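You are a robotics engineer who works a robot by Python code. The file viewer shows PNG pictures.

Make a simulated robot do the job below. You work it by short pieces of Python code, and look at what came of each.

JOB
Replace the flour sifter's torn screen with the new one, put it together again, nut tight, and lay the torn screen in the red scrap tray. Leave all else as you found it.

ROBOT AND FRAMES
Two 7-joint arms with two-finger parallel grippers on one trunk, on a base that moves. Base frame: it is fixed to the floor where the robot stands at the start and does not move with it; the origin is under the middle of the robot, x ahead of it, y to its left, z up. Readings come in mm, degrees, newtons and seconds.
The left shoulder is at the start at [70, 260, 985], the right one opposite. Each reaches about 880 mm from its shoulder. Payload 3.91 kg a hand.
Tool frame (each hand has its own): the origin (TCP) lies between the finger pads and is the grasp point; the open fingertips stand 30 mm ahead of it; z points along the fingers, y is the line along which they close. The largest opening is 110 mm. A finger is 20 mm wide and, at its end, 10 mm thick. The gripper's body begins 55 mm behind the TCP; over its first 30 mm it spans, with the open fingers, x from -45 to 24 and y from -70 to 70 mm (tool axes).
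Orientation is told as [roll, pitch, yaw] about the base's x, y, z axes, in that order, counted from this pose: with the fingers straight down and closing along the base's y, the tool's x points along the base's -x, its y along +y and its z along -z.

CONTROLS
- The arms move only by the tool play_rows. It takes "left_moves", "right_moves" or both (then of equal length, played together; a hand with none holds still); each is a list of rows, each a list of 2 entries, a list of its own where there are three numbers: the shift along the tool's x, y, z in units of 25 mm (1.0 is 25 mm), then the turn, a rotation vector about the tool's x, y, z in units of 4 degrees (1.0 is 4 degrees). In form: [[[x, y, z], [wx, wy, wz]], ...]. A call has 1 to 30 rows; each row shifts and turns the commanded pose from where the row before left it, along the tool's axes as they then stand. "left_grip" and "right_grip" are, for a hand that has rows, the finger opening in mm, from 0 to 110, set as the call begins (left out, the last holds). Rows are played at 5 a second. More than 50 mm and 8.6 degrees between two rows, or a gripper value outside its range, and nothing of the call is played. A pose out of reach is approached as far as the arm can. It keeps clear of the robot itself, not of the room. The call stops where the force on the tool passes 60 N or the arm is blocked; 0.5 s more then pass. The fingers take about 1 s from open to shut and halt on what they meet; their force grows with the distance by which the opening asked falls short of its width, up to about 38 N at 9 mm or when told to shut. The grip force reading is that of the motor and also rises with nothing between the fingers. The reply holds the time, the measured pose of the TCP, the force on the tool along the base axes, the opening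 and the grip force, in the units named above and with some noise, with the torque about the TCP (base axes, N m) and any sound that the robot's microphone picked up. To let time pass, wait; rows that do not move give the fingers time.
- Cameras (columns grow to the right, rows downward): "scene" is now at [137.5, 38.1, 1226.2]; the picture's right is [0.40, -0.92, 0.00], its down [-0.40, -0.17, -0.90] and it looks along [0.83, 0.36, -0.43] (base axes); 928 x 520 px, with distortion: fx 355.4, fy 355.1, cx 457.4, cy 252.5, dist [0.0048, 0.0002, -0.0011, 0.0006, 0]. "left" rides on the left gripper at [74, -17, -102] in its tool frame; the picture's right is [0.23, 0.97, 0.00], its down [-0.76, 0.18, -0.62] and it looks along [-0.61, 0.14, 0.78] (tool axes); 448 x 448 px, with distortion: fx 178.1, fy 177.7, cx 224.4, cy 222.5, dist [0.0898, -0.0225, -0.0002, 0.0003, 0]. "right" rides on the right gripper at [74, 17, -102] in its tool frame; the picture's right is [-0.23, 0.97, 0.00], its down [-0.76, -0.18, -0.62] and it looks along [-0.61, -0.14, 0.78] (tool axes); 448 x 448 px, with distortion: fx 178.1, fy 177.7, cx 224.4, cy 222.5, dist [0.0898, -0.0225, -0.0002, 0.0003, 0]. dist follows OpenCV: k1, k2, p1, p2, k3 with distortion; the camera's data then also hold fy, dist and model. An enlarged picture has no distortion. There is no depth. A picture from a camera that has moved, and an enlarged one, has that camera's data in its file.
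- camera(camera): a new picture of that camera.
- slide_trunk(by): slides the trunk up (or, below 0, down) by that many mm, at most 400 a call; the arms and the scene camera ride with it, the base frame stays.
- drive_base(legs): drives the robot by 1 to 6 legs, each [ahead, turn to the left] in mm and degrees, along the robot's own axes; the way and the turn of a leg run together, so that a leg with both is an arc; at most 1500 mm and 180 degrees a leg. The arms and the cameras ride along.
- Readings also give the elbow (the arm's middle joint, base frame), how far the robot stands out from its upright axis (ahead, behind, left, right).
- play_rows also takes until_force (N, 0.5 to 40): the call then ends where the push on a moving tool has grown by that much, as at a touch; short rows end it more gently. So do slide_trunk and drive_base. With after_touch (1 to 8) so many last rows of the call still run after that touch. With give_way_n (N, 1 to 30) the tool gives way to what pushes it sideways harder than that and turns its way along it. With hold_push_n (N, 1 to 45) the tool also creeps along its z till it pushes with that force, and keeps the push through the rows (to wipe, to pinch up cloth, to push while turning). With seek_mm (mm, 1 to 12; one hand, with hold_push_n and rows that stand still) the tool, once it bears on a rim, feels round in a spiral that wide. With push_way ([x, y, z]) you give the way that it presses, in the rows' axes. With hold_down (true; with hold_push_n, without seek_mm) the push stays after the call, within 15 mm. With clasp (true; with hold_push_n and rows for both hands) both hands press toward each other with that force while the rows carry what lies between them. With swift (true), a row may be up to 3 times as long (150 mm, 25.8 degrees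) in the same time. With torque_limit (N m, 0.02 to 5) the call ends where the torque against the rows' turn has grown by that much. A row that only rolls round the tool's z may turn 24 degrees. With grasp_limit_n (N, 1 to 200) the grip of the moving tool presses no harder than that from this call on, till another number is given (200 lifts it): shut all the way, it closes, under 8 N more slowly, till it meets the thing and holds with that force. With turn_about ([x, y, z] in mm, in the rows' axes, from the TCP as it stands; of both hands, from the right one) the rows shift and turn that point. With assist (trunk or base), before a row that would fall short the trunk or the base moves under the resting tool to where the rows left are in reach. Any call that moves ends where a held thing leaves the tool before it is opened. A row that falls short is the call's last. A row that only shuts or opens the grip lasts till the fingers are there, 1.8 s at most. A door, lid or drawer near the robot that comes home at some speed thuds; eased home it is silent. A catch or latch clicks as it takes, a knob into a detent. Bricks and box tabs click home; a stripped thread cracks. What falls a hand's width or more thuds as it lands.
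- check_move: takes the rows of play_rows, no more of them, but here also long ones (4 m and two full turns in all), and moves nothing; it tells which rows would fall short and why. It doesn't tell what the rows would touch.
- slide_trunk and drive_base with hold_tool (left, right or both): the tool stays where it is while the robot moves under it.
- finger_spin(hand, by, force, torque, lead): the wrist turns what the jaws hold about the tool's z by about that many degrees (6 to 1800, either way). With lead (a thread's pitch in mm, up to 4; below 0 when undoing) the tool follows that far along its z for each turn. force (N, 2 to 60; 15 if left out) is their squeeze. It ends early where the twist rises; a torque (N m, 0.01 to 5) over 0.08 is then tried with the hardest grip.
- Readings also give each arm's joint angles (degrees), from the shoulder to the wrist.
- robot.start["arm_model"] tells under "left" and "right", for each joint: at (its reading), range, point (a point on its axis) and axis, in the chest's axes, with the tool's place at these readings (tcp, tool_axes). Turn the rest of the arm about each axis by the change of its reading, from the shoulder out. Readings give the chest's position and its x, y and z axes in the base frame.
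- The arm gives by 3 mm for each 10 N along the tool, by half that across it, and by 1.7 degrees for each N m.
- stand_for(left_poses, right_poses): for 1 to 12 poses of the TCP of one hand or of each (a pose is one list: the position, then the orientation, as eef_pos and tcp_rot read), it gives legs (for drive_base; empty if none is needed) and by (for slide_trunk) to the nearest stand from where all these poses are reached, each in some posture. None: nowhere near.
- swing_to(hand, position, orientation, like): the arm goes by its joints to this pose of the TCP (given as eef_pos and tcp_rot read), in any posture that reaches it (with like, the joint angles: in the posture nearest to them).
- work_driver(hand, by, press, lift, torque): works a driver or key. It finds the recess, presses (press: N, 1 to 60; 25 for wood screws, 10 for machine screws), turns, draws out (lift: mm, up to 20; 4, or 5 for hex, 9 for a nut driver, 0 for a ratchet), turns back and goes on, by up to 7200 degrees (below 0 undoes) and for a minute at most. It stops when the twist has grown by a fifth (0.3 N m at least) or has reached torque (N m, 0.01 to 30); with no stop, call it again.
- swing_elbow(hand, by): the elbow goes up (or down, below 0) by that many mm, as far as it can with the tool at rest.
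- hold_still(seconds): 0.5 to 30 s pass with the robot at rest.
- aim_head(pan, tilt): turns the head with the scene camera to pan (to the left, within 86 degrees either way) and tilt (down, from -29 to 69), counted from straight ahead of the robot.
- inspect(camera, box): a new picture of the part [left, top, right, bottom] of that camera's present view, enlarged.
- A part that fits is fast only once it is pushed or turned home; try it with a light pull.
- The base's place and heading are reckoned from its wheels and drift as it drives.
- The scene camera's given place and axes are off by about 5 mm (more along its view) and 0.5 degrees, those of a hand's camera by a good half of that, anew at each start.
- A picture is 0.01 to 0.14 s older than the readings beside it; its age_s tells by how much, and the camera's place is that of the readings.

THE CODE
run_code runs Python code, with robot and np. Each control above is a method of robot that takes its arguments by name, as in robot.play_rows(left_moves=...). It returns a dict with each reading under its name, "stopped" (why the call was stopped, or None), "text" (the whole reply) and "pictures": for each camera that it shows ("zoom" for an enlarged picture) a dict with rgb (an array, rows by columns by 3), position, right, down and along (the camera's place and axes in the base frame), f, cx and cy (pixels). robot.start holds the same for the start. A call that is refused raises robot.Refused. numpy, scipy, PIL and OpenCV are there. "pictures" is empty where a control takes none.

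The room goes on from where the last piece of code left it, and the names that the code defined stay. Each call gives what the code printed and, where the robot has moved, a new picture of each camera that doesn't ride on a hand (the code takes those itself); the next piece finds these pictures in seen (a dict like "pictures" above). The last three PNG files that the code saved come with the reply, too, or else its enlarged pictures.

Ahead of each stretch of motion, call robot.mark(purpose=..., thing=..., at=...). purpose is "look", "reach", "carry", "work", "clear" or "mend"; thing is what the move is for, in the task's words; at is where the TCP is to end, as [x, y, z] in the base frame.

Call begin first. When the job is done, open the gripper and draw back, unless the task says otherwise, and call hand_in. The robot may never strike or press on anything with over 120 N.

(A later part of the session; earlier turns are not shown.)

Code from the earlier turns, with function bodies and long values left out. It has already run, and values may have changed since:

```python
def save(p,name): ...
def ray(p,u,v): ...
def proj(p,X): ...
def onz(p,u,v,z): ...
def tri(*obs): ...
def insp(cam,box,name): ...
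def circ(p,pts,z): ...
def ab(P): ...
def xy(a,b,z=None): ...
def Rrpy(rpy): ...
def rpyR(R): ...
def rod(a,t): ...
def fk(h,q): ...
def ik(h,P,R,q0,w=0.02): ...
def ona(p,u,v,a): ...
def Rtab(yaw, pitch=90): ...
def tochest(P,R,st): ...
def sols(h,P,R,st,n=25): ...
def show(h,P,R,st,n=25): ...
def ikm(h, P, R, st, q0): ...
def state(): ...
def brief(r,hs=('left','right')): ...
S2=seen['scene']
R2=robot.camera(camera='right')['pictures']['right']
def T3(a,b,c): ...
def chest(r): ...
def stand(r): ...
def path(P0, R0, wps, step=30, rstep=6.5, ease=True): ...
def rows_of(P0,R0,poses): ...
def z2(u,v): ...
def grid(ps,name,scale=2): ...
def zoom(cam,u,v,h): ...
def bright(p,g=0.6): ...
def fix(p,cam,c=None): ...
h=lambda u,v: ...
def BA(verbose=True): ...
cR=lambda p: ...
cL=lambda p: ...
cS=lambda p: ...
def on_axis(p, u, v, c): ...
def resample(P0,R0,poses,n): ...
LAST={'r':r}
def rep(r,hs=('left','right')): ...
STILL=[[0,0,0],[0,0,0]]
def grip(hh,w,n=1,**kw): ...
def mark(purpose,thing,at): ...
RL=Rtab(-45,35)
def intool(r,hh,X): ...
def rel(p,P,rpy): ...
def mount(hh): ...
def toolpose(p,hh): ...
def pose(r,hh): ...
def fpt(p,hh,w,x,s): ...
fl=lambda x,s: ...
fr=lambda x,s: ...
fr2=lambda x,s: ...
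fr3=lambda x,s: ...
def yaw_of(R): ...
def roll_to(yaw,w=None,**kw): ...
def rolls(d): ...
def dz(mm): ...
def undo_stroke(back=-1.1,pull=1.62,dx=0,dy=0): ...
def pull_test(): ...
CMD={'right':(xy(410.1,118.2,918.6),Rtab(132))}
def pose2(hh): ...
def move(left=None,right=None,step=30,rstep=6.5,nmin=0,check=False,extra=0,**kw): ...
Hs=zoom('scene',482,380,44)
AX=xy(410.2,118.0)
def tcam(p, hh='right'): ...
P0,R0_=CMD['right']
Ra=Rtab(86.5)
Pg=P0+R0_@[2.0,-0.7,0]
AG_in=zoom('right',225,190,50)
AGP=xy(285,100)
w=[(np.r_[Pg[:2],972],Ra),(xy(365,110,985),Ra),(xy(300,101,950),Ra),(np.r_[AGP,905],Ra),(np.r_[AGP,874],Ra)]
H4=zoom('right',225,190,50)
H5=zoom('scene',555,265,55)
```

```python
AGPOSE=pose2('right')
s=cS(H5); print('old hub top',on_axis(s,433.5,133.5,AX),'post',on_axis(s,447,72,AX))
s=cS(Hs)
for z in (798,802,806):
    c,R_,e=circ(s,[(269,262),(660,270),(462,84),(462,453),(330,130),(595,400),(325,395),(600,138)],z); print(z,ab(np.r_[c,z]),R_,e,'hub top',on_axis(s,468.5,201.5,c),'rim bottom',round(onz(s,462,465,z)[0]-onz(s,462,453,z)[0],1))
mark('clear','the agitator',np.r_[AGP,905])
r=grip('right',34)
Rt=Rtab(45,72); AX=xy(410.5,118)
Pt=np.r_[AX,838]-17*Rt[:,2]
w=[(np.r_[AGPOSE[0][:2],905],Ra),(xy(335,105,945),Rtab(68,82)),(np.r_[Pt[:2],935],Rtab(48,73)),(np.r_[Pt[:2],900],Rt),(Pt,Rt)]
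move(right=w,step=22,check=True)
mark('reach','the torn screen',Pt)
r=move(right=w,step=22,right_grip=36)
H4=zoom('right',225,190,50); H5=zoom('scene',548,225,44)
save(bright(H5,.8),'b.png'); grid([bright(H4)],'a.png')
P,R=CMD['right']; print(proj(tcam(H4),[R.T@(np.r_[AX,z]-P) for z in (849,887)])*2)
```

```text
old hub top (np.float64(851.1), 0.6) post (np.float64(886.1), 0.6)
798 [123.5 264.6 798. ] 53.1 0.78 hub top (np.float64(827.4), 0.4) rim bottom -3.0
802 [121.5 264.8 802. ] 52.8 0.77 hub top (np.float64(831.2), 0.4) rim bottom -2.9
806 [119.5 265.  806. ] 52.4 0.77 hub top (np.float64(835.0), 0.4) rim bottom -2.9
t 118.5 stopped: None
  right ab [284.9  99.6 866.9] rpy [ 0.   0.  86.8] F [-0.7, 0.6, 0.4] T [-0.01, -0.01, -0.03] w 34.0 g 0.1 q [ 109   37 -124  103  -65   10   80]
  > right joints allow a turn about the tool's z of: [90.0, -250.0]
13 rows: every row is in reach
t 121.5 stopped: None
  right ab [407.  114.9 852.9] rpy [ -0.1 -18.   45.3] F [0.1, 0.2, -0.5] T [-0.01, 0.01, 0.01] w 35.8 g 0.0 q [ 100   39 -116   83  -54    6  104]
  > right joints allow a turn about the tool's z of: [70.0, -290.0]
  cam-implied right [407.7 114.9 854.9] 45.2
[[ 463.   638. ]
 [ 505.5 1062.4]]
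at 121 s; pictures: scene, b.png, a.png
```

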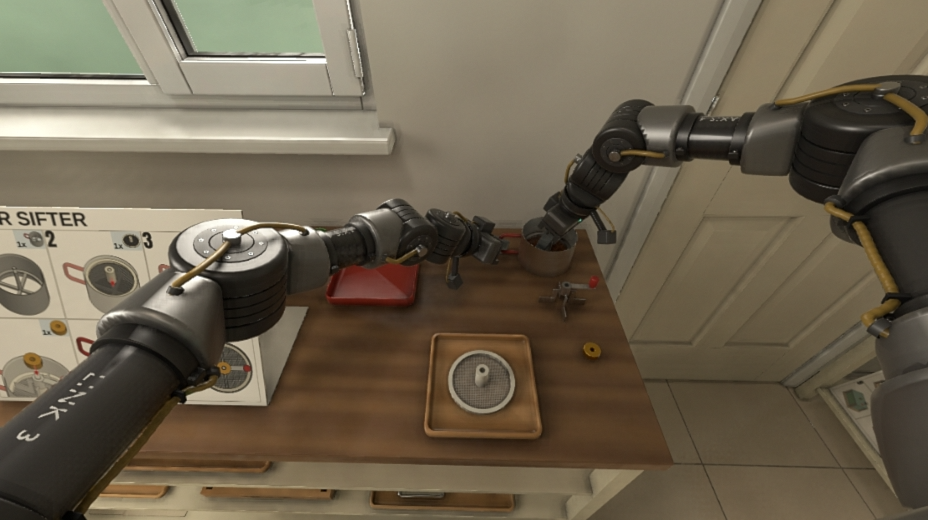

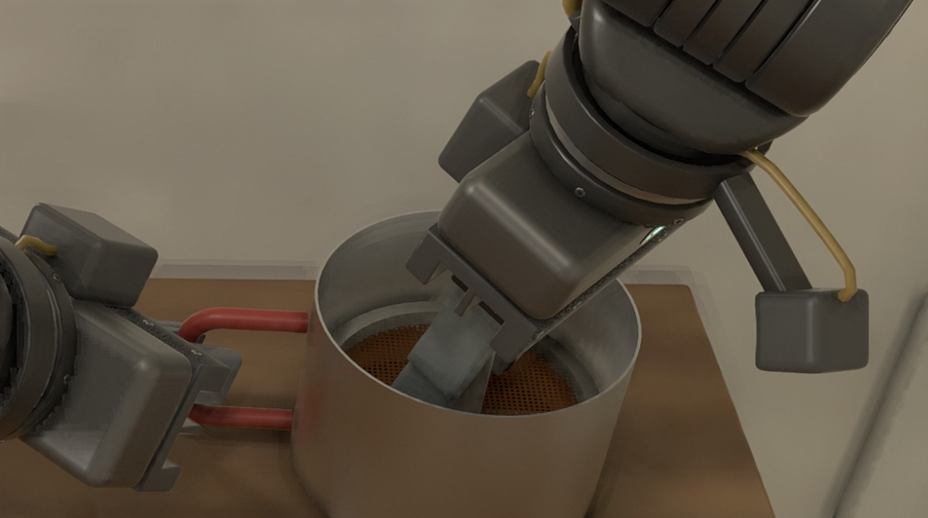

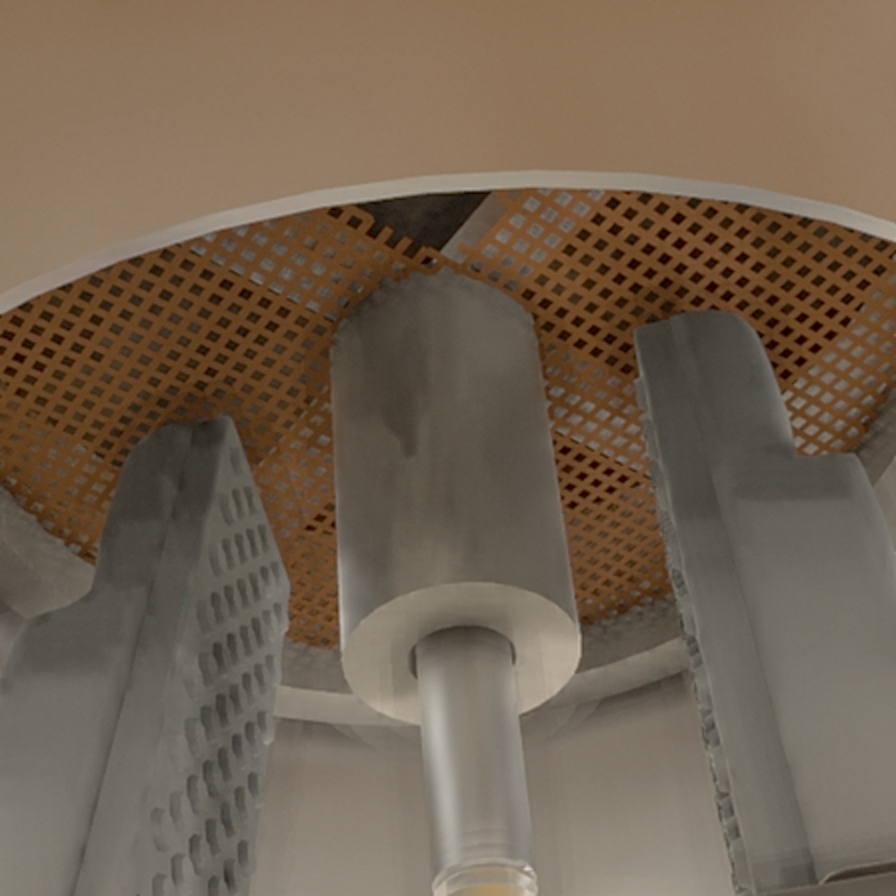

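```python
mark('reach','the torn screen',Pt)
r=grip('right',0,grasp_limit_n=32)
mark('carry','the torn screen',xy(340,473,835))
r=move(right=[(Pt+[0,0,84],Rt)],step=6,until_force=8)
rep(r,['left'])
H4=robot.camera(camera='right')['pictures']['right']; H5=zoom('scene',548,225,44)
save(bright(H5,.8),'b.png'); grid([bright(H4)],'a.png')
```

```text
t 122.4 stopped: None
  right ab [407.5 114.7 853.1] rpy [  0.1 -18.   44.9] F [-0.2, 0.2, -0.1] T [-0.04, 0.02, 0.0] w 19.4 g 29.0 q [ 100   39 -116   83  -54    6  104]
  > right joints allow a turn about the tool's z of: [70.0, -290.0]
t 126.4 stopped: None
  right ab [405.5 112.9 938. ] rpy [  0.1 -17.9  44.8] F [0.1, 0.2, -0.2] T [-0.01, 0.02, -0.02] w 19.4 g 28.9 q [ 109   40 -114   84  -61   12  106]
  > right joints allow a turn about the tool's z of: [70.0, -290.0]
  cam-implied right [406.8 112.8 938.3] 44.7
t 126.4 stopped: None
  left ab [407.1 226.3 841.3] rpy [ -1.7 -55.3 -43.9] F [0.1, -0.1, 0.1] T [-0.09, 0.04, 0.0] w 7.5 g 38.2 q [  81  -11 -109   51  -16   -2   97]
  > right joints allow a turn about the tool's z of: [70.0, -290.0]
at 126 s; pictures: scene, b.png, a.png
```

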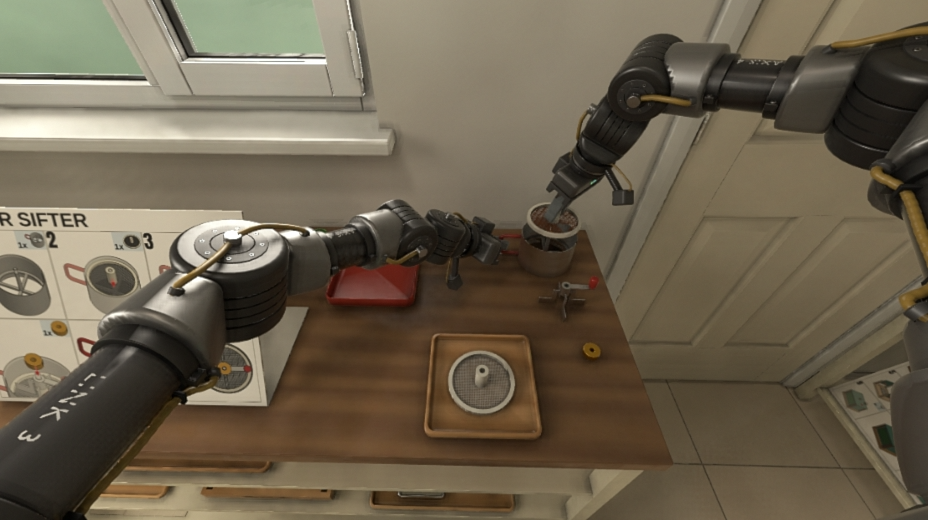

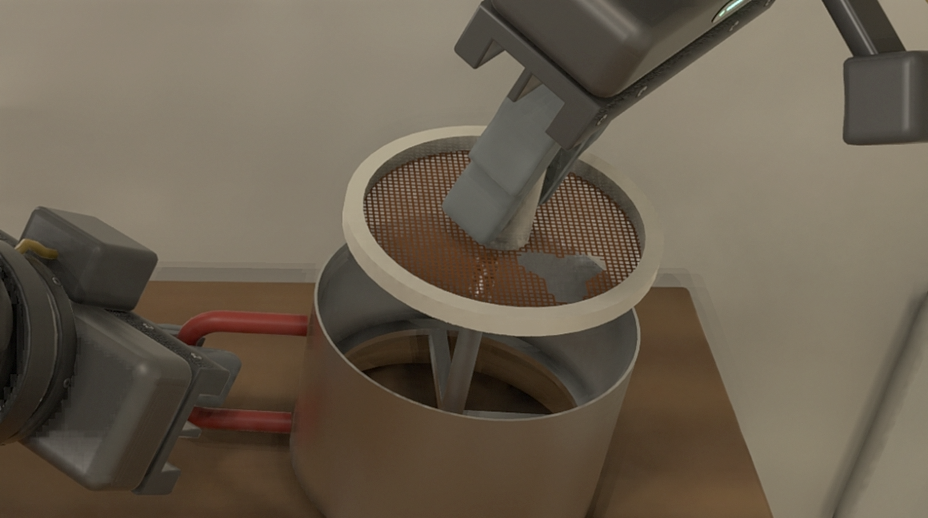

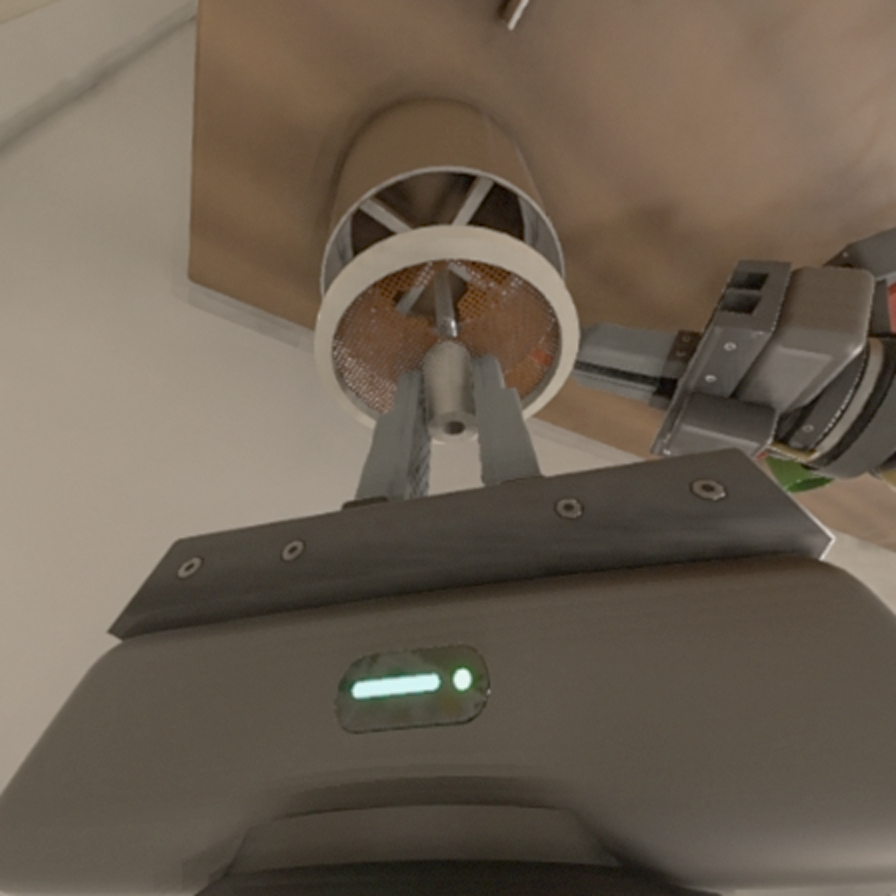

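```python
cs=[]
for a_,b_ in [((327,299),(1500,270)),((415,301),(1367,272)),((421,240),(1366,388)),((346,239),(1478,388))]:
    X,e=tri((cS(S2),*a_),(cR(R2),*z2(*b_))); print(ab(X),e, ab(onz(cS(S2),*a_,812)),ab(onz(cR(R2),*z2(*b_),812))); cs.append(ab(onz(cR(R2),*z2(*b_),812)))
print(np.mean(cs,0)); print('green',ab(onz(cS(S2),319,252,790)),ab(onz(cS(S2),288,267,825)))
LPOSE=pose2('left'); print(ab(LPOSE[0]),rpyR(LPOSE[1]))
CMD['left']=None
wlb=[(LPOSE[0]-60*RL[:,2],RL),(xy(280,335,940),Rtab(-42,38)),(xy(200,430,1020),Rtab(-35,44)),(xy(135,520,1080),Rtab(-27,50))]
move(left=wlb,step=35,check=True)
Rtr=Rtab(35,72)
def tcp_for(hub_xy,z,R): return np.r_[hub_xy,z]-17*R[:,2]
TR=xy(345,476)
st=stand(LAST['r']); o,Rc=chest(LAST['r'])
q=np.array(LAST['r']['right_joint angles'])
for z in (900,860,818):
    q,e,m=ikm('right',tcp_for(TR,z,Rtr),Rtr,st,q); pts=fk('right',q)[2]; print(q.round(),round(e,1),round(m),[ab(o+Rc@p).round() for p in pts[3:6]])
```

```text
[272.  555.7 812.3] [1.49, 1.49] [272.1 554.3 812. ] [271.9 557.4 812. ]
[272.8 388.3 807.7] [1.25, 1.25] [269.6 386.3 812. ] [271.5 389.3 812. ]
[436.3 392.2 818. ] [2.05, 2.05] [443.6 391.4 812. ] [439.2 394.6 812. ]
[434.6 561.6 822.2] [5.28, 5.28] [445.1 561.  812. ] [440.6 571.5 812. ]
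[355.8 478.2 812. ]
green [424.9 622.3 790. ] [343.1 650.8 825. ]
[406.7 227.  841.4] [ -1.8 -55.3 -31.5]
15 rows: every row is in reach
[ 103.  -10. -113.   55.  -63.   12.  138.] 0.0 13 [array([ 165.,  217., 1202.]), array([ 258.,  428., 1165.]), array([ 293.,  439., 1097.])]
[  97.  -10. -111.   53.  -63.    6.  135.] 0.0 13 [array([ 170.,  217., 1169.]), array([ 265.,  427., 1128.]), array([ 293.,  439., 1057.])]
[  91.  -10. -107.   49.  -63.    1.  131.] 0.0 13 [array([ 170.,  220., 1132.]), array([ 272.,  426., 1088.]), array([ 293.,  439., 1015.])]
at 126 s; pictures: scene
```

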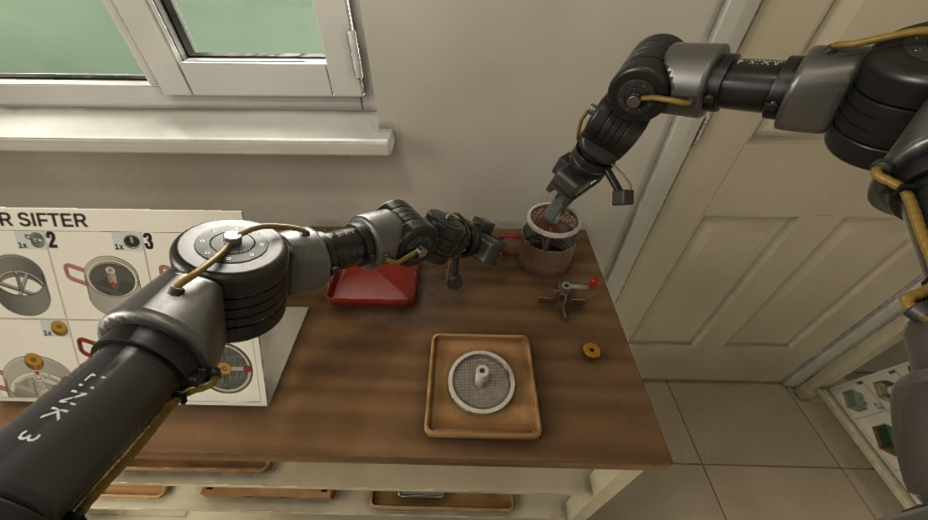

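```python
def move2(left,right,lead=('left',8),step=30,rstep=6.5,check=False,**kw):
    pl={}
    for hh,w in (('left',left),('right',right)):
        P0,R0=CMD[hh] if CMD.get(hh) is not None else pose2(hh); ps=path(P0,R0,w,step,rstep); pl[hh]=(rows_of(P0,R0,ps),ps[-1])
    rows={hh:([] if hh==lead[0] else [STILL]*lead[1])+pl[hh][0] for hh in pl}
    n=max(map(len,rows.values())); args={hh+'_moves':v+[STILL]*(n-len(v)) for hh,v in rows.items()}
    if check: print(n,'rows:',robot.check_move(**args)['text']); return
    r=robot.play_rows(**args,**kw); rep(r)
    for hh in pl: CMD[hh]=None if r['stopped'] else pl[hh][1]
    return r
TR=xy(350,471)
wr=[(xy(398,160,948),Rtab(43,72)),(xy(368,340,940),Rtab(38,72)),(tcp_for(TR,885,Rtr),Rtr),(tcp_for(TR,845,Rtr),Rtr)]
mark('clear',"the flour sifter's handle",wlb[-1][0])
r=grip('left',34)
move2(wlb,wr,step=33,check=True)
mark('carry','the torn screen',tcp_for(TR,817,Rtr))
r=move2(wlb,wr,step=33)
H4=robot.camera(camera='right')['pictures']['right']; H5=zoom('scene',375,270,50)
save(bright(H5,.8),'b.png'); grid([bright(H4)],'a.png')
```

```text
t 127.2 stopped: None
  left ab [407.4 226.2 841. ] rpy [ -1.7 -55.4 -43.9] F [-0.7, -0.5, 0.5] T [0.01, 0.0, 0.02] w 34.3 g 0.1 q [  81  -11 -109   51  -16   -2   97]
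  > left joints allow a turn about the tool's z of: [300.0, -150.0]
22 rows: every row is in reach
t 132.2 stopped: None
  left ab [ 134.8  520.5 1080. ] rpy [  0.  -39.9 -26.9] F [-0.3, 0.3, -0.3] T [-0.01, 0.02, -0.01] w 34.3 g 0.1 q [ 127   40 -101  136  -58   -6  151]
  right ab [346.  465.8 860.2] rpy [ -0.2 -18.   34.9] F [-0.3, 0.4, 0.2] T [0.02, -0.02, -0.02] w 19.4 g 29.1 q [  96  -10 -112   53  -62    6  135]
  > left joints allow a turn about the tool's z of: [320.0, -20.0]
  > right joints allow a turn about the tool's z of: [110.0, -330.0]
at 132 s; pictures: scene, b.png, a.png
```

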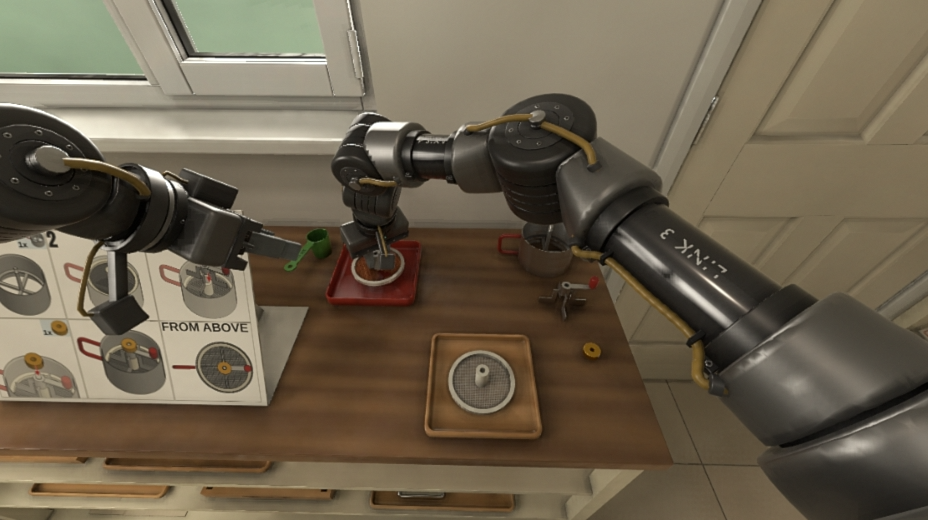

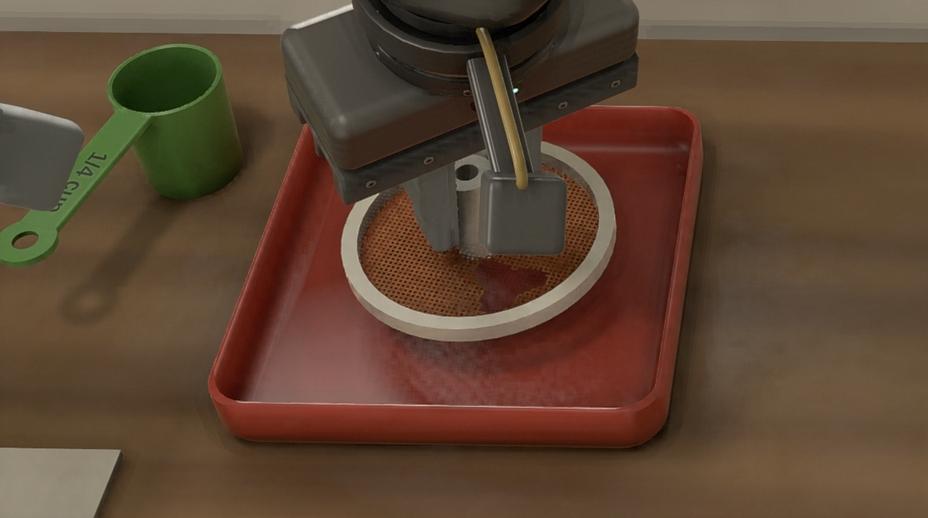

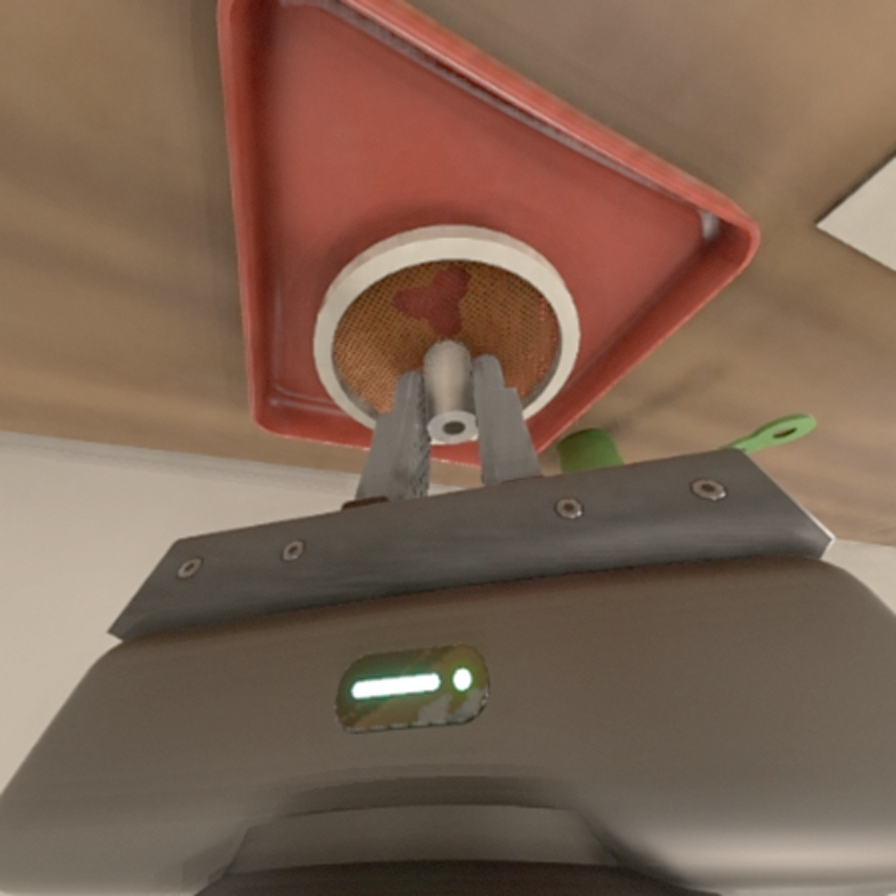

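```python
mark('carry','the torn screen',tcp_for(TR,817,Rtr))
r=move(right=[(tcp_for(TR,810,Rtr),Rtr)],step=4.5,until_force=3)
assert r['stopped']
Ptr,_=pose2('right')
mark('clear','the torn screen',Ptr+[0,0,50])
r=grip('right',36)
NS=xy(121,264.8); Rs=Rtab(45)
w=[(Ptr+[0,0,45],Rtr),(xy(290,415,915),Rtab(38,77)),(xy(160,295,910),Rtab(44,87)),(np.r_[NS,890],Rs),(np.r_[NS,868],Rs)]
move(right=w,step=28,check=True)
mark('reach','the new screen',np.r_[NS,838])
r=move(right=w,step=28)
H4=zoom('right',225,175,75); H5=zoom('scene',375,270,50)
save(bright(H5,.8),'b.png'); grid([H4],'a.png')
```

```text
t 134.4 stopped: stopped in row 8 (right hand): the force on the tool changed by as much as was asked; the commanded pose now lies on the row's line, as far along as the tool got
  right ab [345.7 468.  834.3] rpy [ -0.1 -17.9  34.9] F [-0.3, 0.6, 1.0] T [0.01, 0.06, 0.03] w 19.3 g 29.1 q [  93  -10 -114   51  -59    6  134]
  > right joints allow a turn about the tool's z of: [130.0, -330.0]
  > stopped in row 8 (right hand): the force on the tool changed by as much as was asked; the commanded pose now lies on the row's line, as far along as the tool got
  cam-implied right [346.7 468.4 835.3] 35.0
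t 134.9 stopped: None
  right ab [346.  468.1 834. ] rpy [ -0.1 -17.9  34.9] F [-0.2, 0.1, 0.1] T [0.0, -0.01, 0.03] w 36.4 g 0.0 q [  93  -10 -114   51  -59    6  134]
  > right joints allow a turn about the tool's z of: [130.0, -330.0]
15 rows: every row is in reach
t 138.4 stopped: None
  right ab [121.  263.9 866.9] rpy [-0.1  0.2 45.3] F [0.0, 0.7, -0.5] T [0.05, 0.0, 0.01] w 36.4 g 0.1 q [ 105   14 -110  126  -68    3  167]
  > right joints allow a turn about the tool's z of: [0.0, -340.0]
  cam-implied right [119.6 265.5 867.8] 45.2
at 138 s; pictures: scene, b.png, a.png
```

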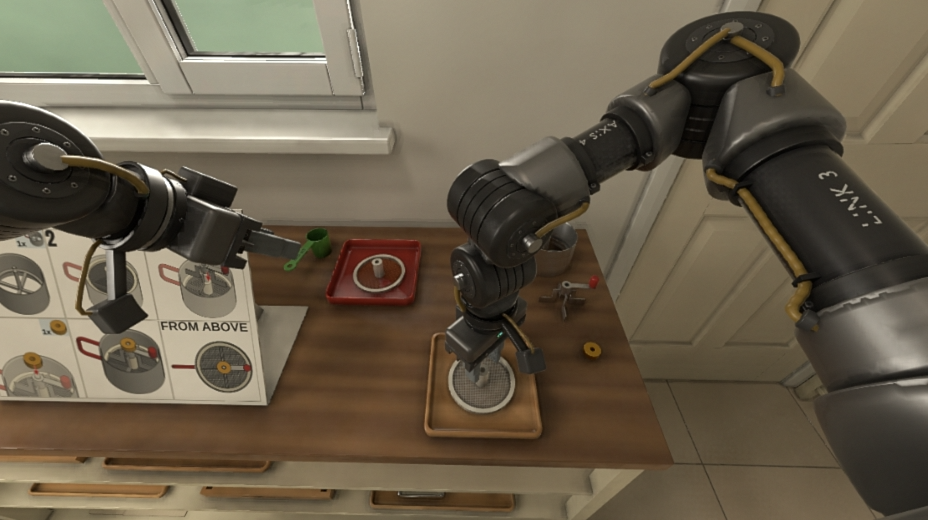

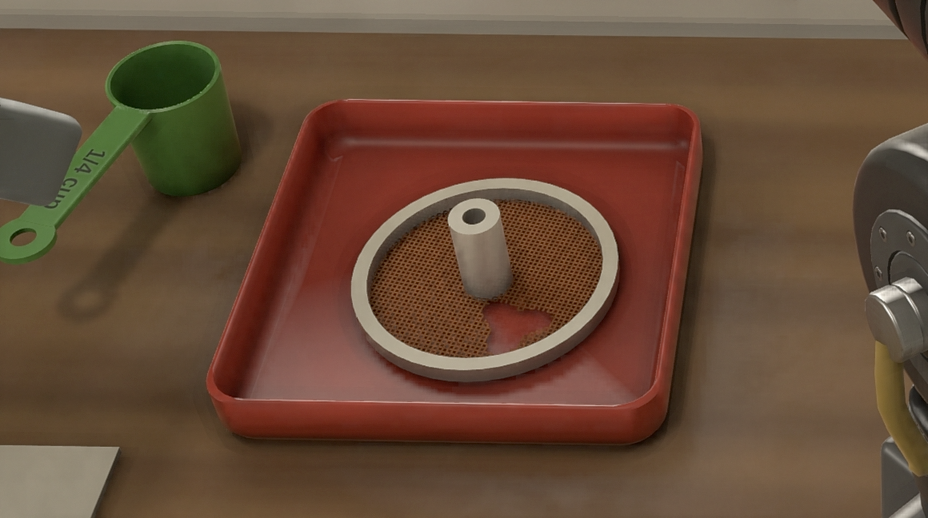

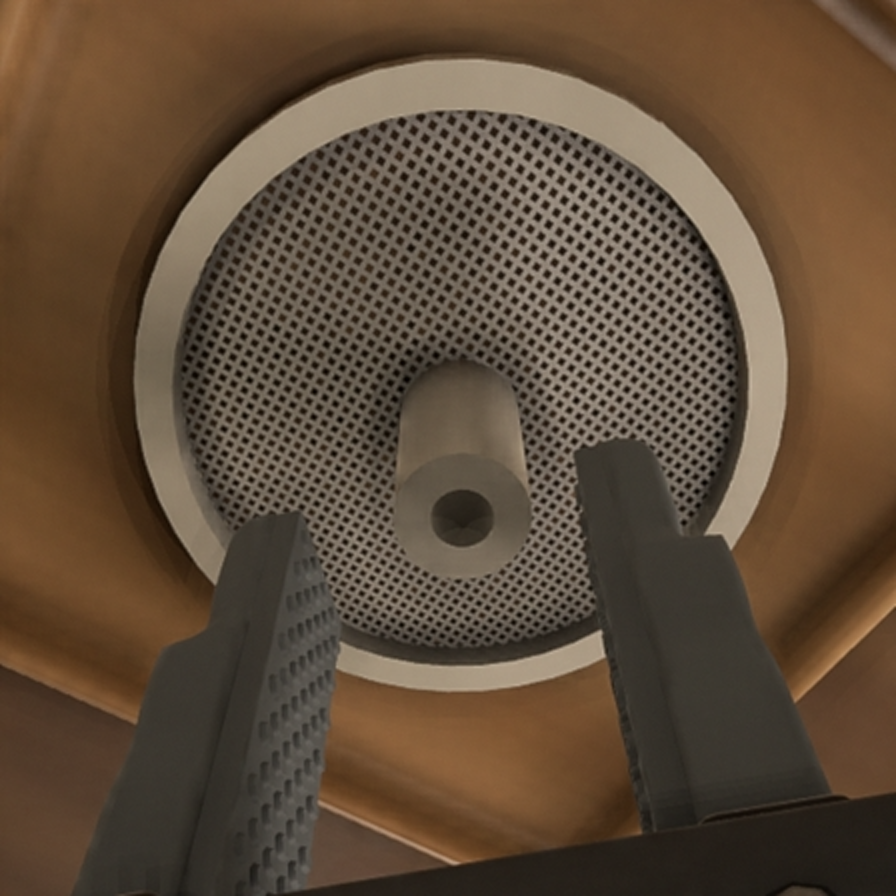

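```python
T=tcam(H4)
ring=[h(*p) for p in [(134,375),(788,372),(465,58),(460,692),(200,180),(720,178),(200,570),(715,545),(320,90),(600,84)]]
hubp=[h(*p) for p in [(394,517),(532,517),(463,454),(463,579)]]
for d in (62,65,68): print('ring',d,circ(T,ring,d))
for d in (32,35,38): print('hub',d,circ(T,hubp,d),onz(T,*h(462.5,518),d))
# triangulate hub with the scene camera too
print(ab(tri((cR(H4),*h(462.5,518)),(cS(Hs),468.5,201.5))[0]))
```

```text
ring 62 (array([2.4, 1.7]), np.float64(51.9), np.float64(0.83))
ring 65 (array([1.2, 1.5]), np.float64(52.8), np.float64(0.84))
ring 68 (array([-0.1,  1.2]), np.float64(53.7), np.float64(0.86))
hub 32 (array([2.2, 2.3]), np.float64(9.7), np.float64(0.03)) [ 2.4  2.3 32. ]
hub 35 (array([0.7, 2. ]), np.float64(9.9), np.float64(0.03)) [ 0.9  2.  35. ]
hub 38 (array([-0.9,  1.7]), np.float64(10.1), np.float64(0.03)) [-0.7  1.6 38. ]
[115.8 264.7 839.4]
at 138 s; pictures: none, as the robot has not moved
```

```python
P0,R0_=CMD['right']; Rs=Rtab(55)
Pn=P0+R0_@[0.5,1.8,0]; Pn[2]=837.5
mark('reach','the new screen',Pn)
r=move(right=[(Pn,Rs)],step=12,right_grip=30)
H4=zoom('right',225,200,45); grid([bright(H4,.8)],'a.png')
print(proj(tcam(H4),[[0,0,5.2]])*2)
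```

```text
t 139.7 stopped: None
  right ab [119.7 264.6 835.9] rpy [ 0.3 -0.2 55.2] F [1.2, -0.2, -0.3] T [-0.03, 0.02, 0.01] w 29.9 g 0.2 q [ 101   14 -112  124  -68   -2  156]
  > right joints allow a turn about the tool's z of: [10.0, -330.0]
  cam-implied right [120.4 265.4 837. ] 55.2
[[455.  535.6]]
at 140 s; pictures: scene, a.png
```

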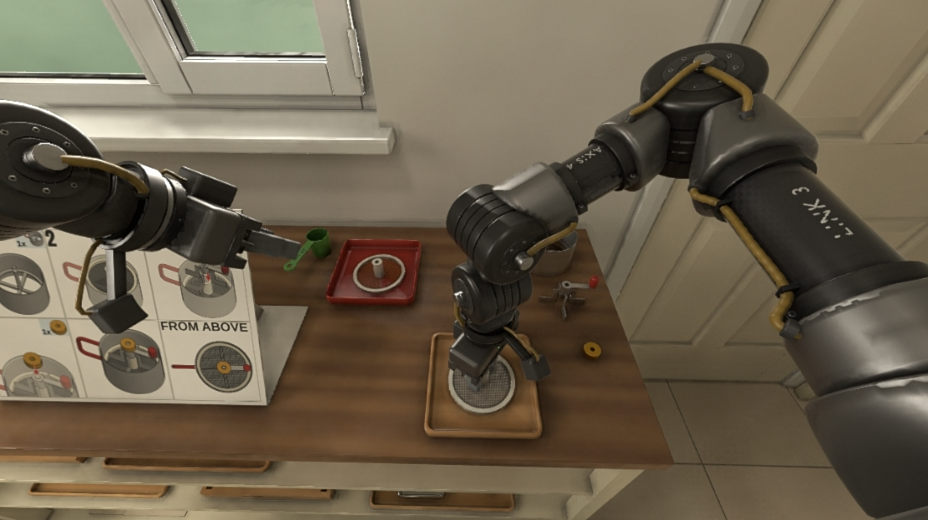

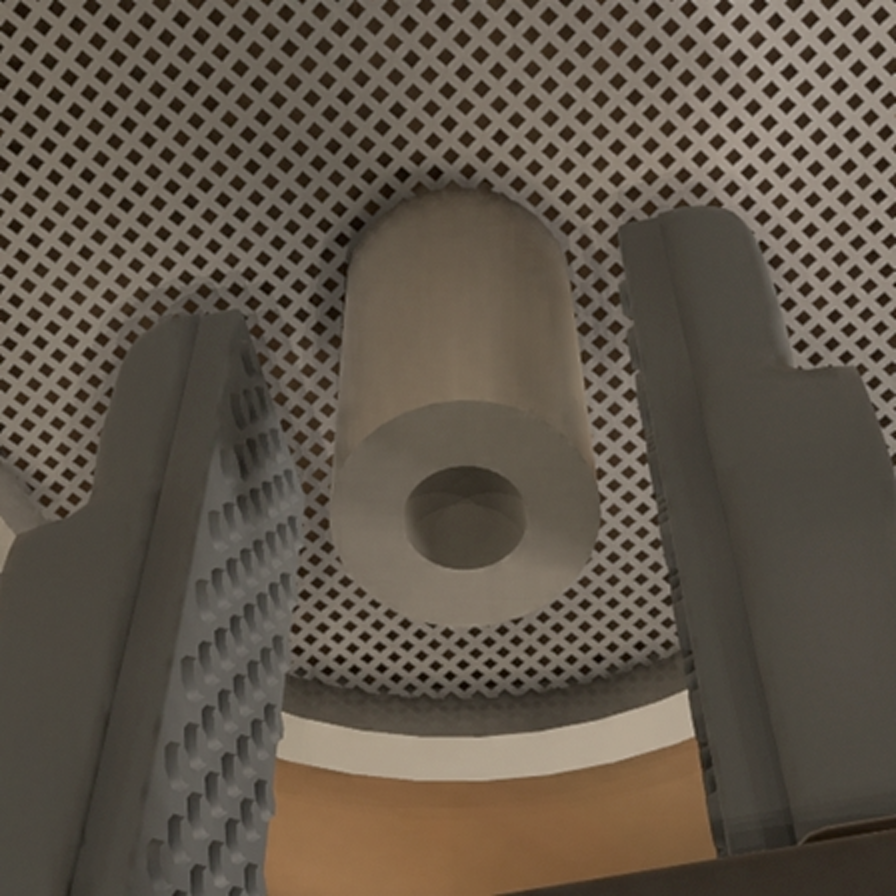

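```python
mark('reach','the new screen',Pn)
r=grip('right',0,grasp_limit_n=32)
Rs=Rtab(50); AX=xy(410.5,118)
RL=Rtab(-45,31.5); bar=xy(417.7,216,827.5); PLg=bar-18*RL[:,2]
wr=[(Pn+[0,0,40],Rtab(55)),(xy(250,190,955),Rtab(53)),(xy(385,125,965),Rs),(np.r_[AX,952],Rs),(np.r_[AX,939],Rs)]
wl=[(xy(200,430,1020),Rtab(-35,44)),(xy(280,335,935),Rtab(-42,36)),(bar-80*RL[:,2],RL),(bar-45*RL[:,2],RL)]
move2(wl,wr,lead=('right',7),step=30,check=True)
mark('carry','the new screen',np.r_[AX,856])
r=move2(wl,wr,lead=('right',7),step=30)
G1=zoom('left',200,200,80); H4=zoom('right',225,165,85)
grid([bright(G1),bright(H4,.8)],'a.png')
P,R=CMD['left']; print(proj(tcam(G1,'left'),[R.T@(bar+[0,0,d]-P) for d in (-12,0,12)])*2)
```

```text
t 140.7 stopped: None
  right ab [120.  264.9 835.6] rpy [ 0.3 -0.2 55.2] F [0.5, -0.4, -0.5] T [0.01, 0.0, -0.03] w 19.0 g 30.3 q [ 101   14 -112  124  -68   -2  156]
  > right joints allow a turn about the tool's z of: [10.0, -330.0]
23 rows: every row is in reach
t 145.8 stopped: None
  left ab [392.9 241.6 847.8] rpy [ -0.4 -58.3 -44.6] F [0.3, 0.0, 0.1] T [0.03, -0.03, 0.0] w 34.3 g 0.0 q [  80   -5 -106   62  -14   -9   94]
  right ab [410.2 116.3 939.6] rpy [ 0.2 -0.3 50.1] F [0.3, 0.4, 0.2] T [0.01, 0.03, -0.02] w 19.0 g 30.5 q [ 112   22 -130   64  -70   32   94]
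  > left joints allow a turn about the tool's z of: [300.0, -150.0]
  > right joints allow a turn about the tool's z of: [80.0, -270.0]
[[596.  280.3]
 [580.8 357.9]
 [565.9 434.2]]
at 146 s; pictures: scene, a.png
```

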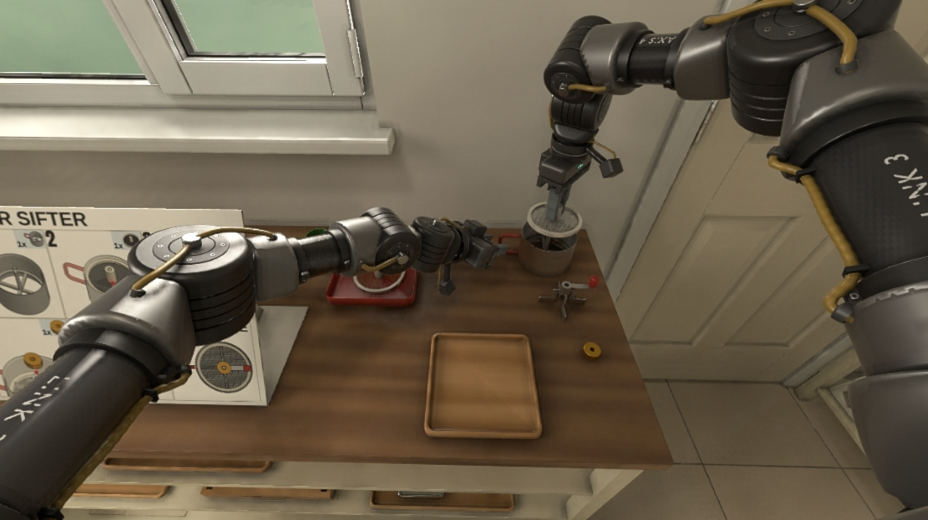

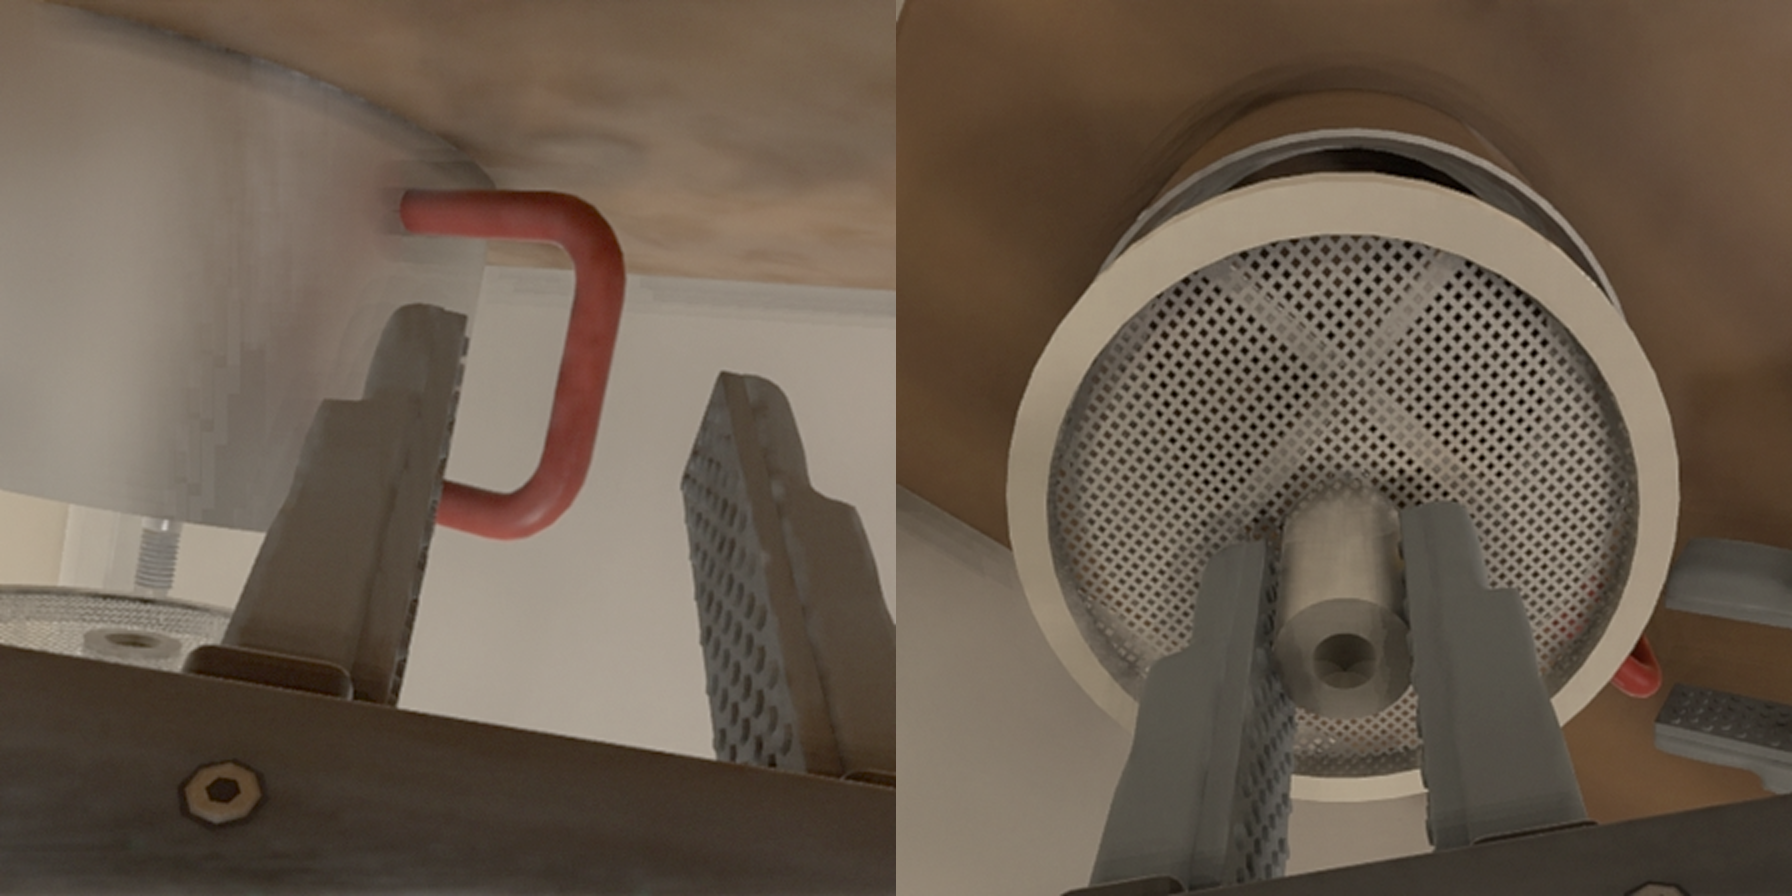

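```python
PLg=bar-18*RL[:,2]+0.9*RL[:,1]+[0,0,1.5]
mark('reach',"the flour sifter's handle",PLg)
r=move(left=[(PLg,RL)],step=10)
r=grip('left',0)
G1=zoom('left',125,225,38); H4=zoom('right',225,165,85); H5=zoom('scene',548,225,44)
grid([bright(G1,.9),bright(H4,.8)],'a.png'); save(bright(H5,.8),'b.png')
```

```text
t 147.0 stopped: None
  left ab [409.3 227.3 837.7] rpy [ -0.4 -58.3 -44.6] F [0.0, -0.1, 0.1] T [-0.01, -0.01, 0.01] w 34.3 g 0.1 q [  78   -9 -106   52  -14   -4   92]
  > left joints allow a turn about the tool's z of: [300.0, -150.0]
  cam-implied left [409.  228.7 837.4] -44.6
t 147.7 stopped: None
  left ab [407.5 226.4 836.3] rpy [ -1.2 -58.4 -43.9] F [0.2, -1.0, 1.5] T [-0.27, 0.14, 0.0] w 7.2 g 38.7 q [  78   -9 -106   52  -14   -4   92]
  > left joints allow a turn about the tool's z of: [300.0, -150.0]
at 148 s; pictures: scene, a.png, b.png
```

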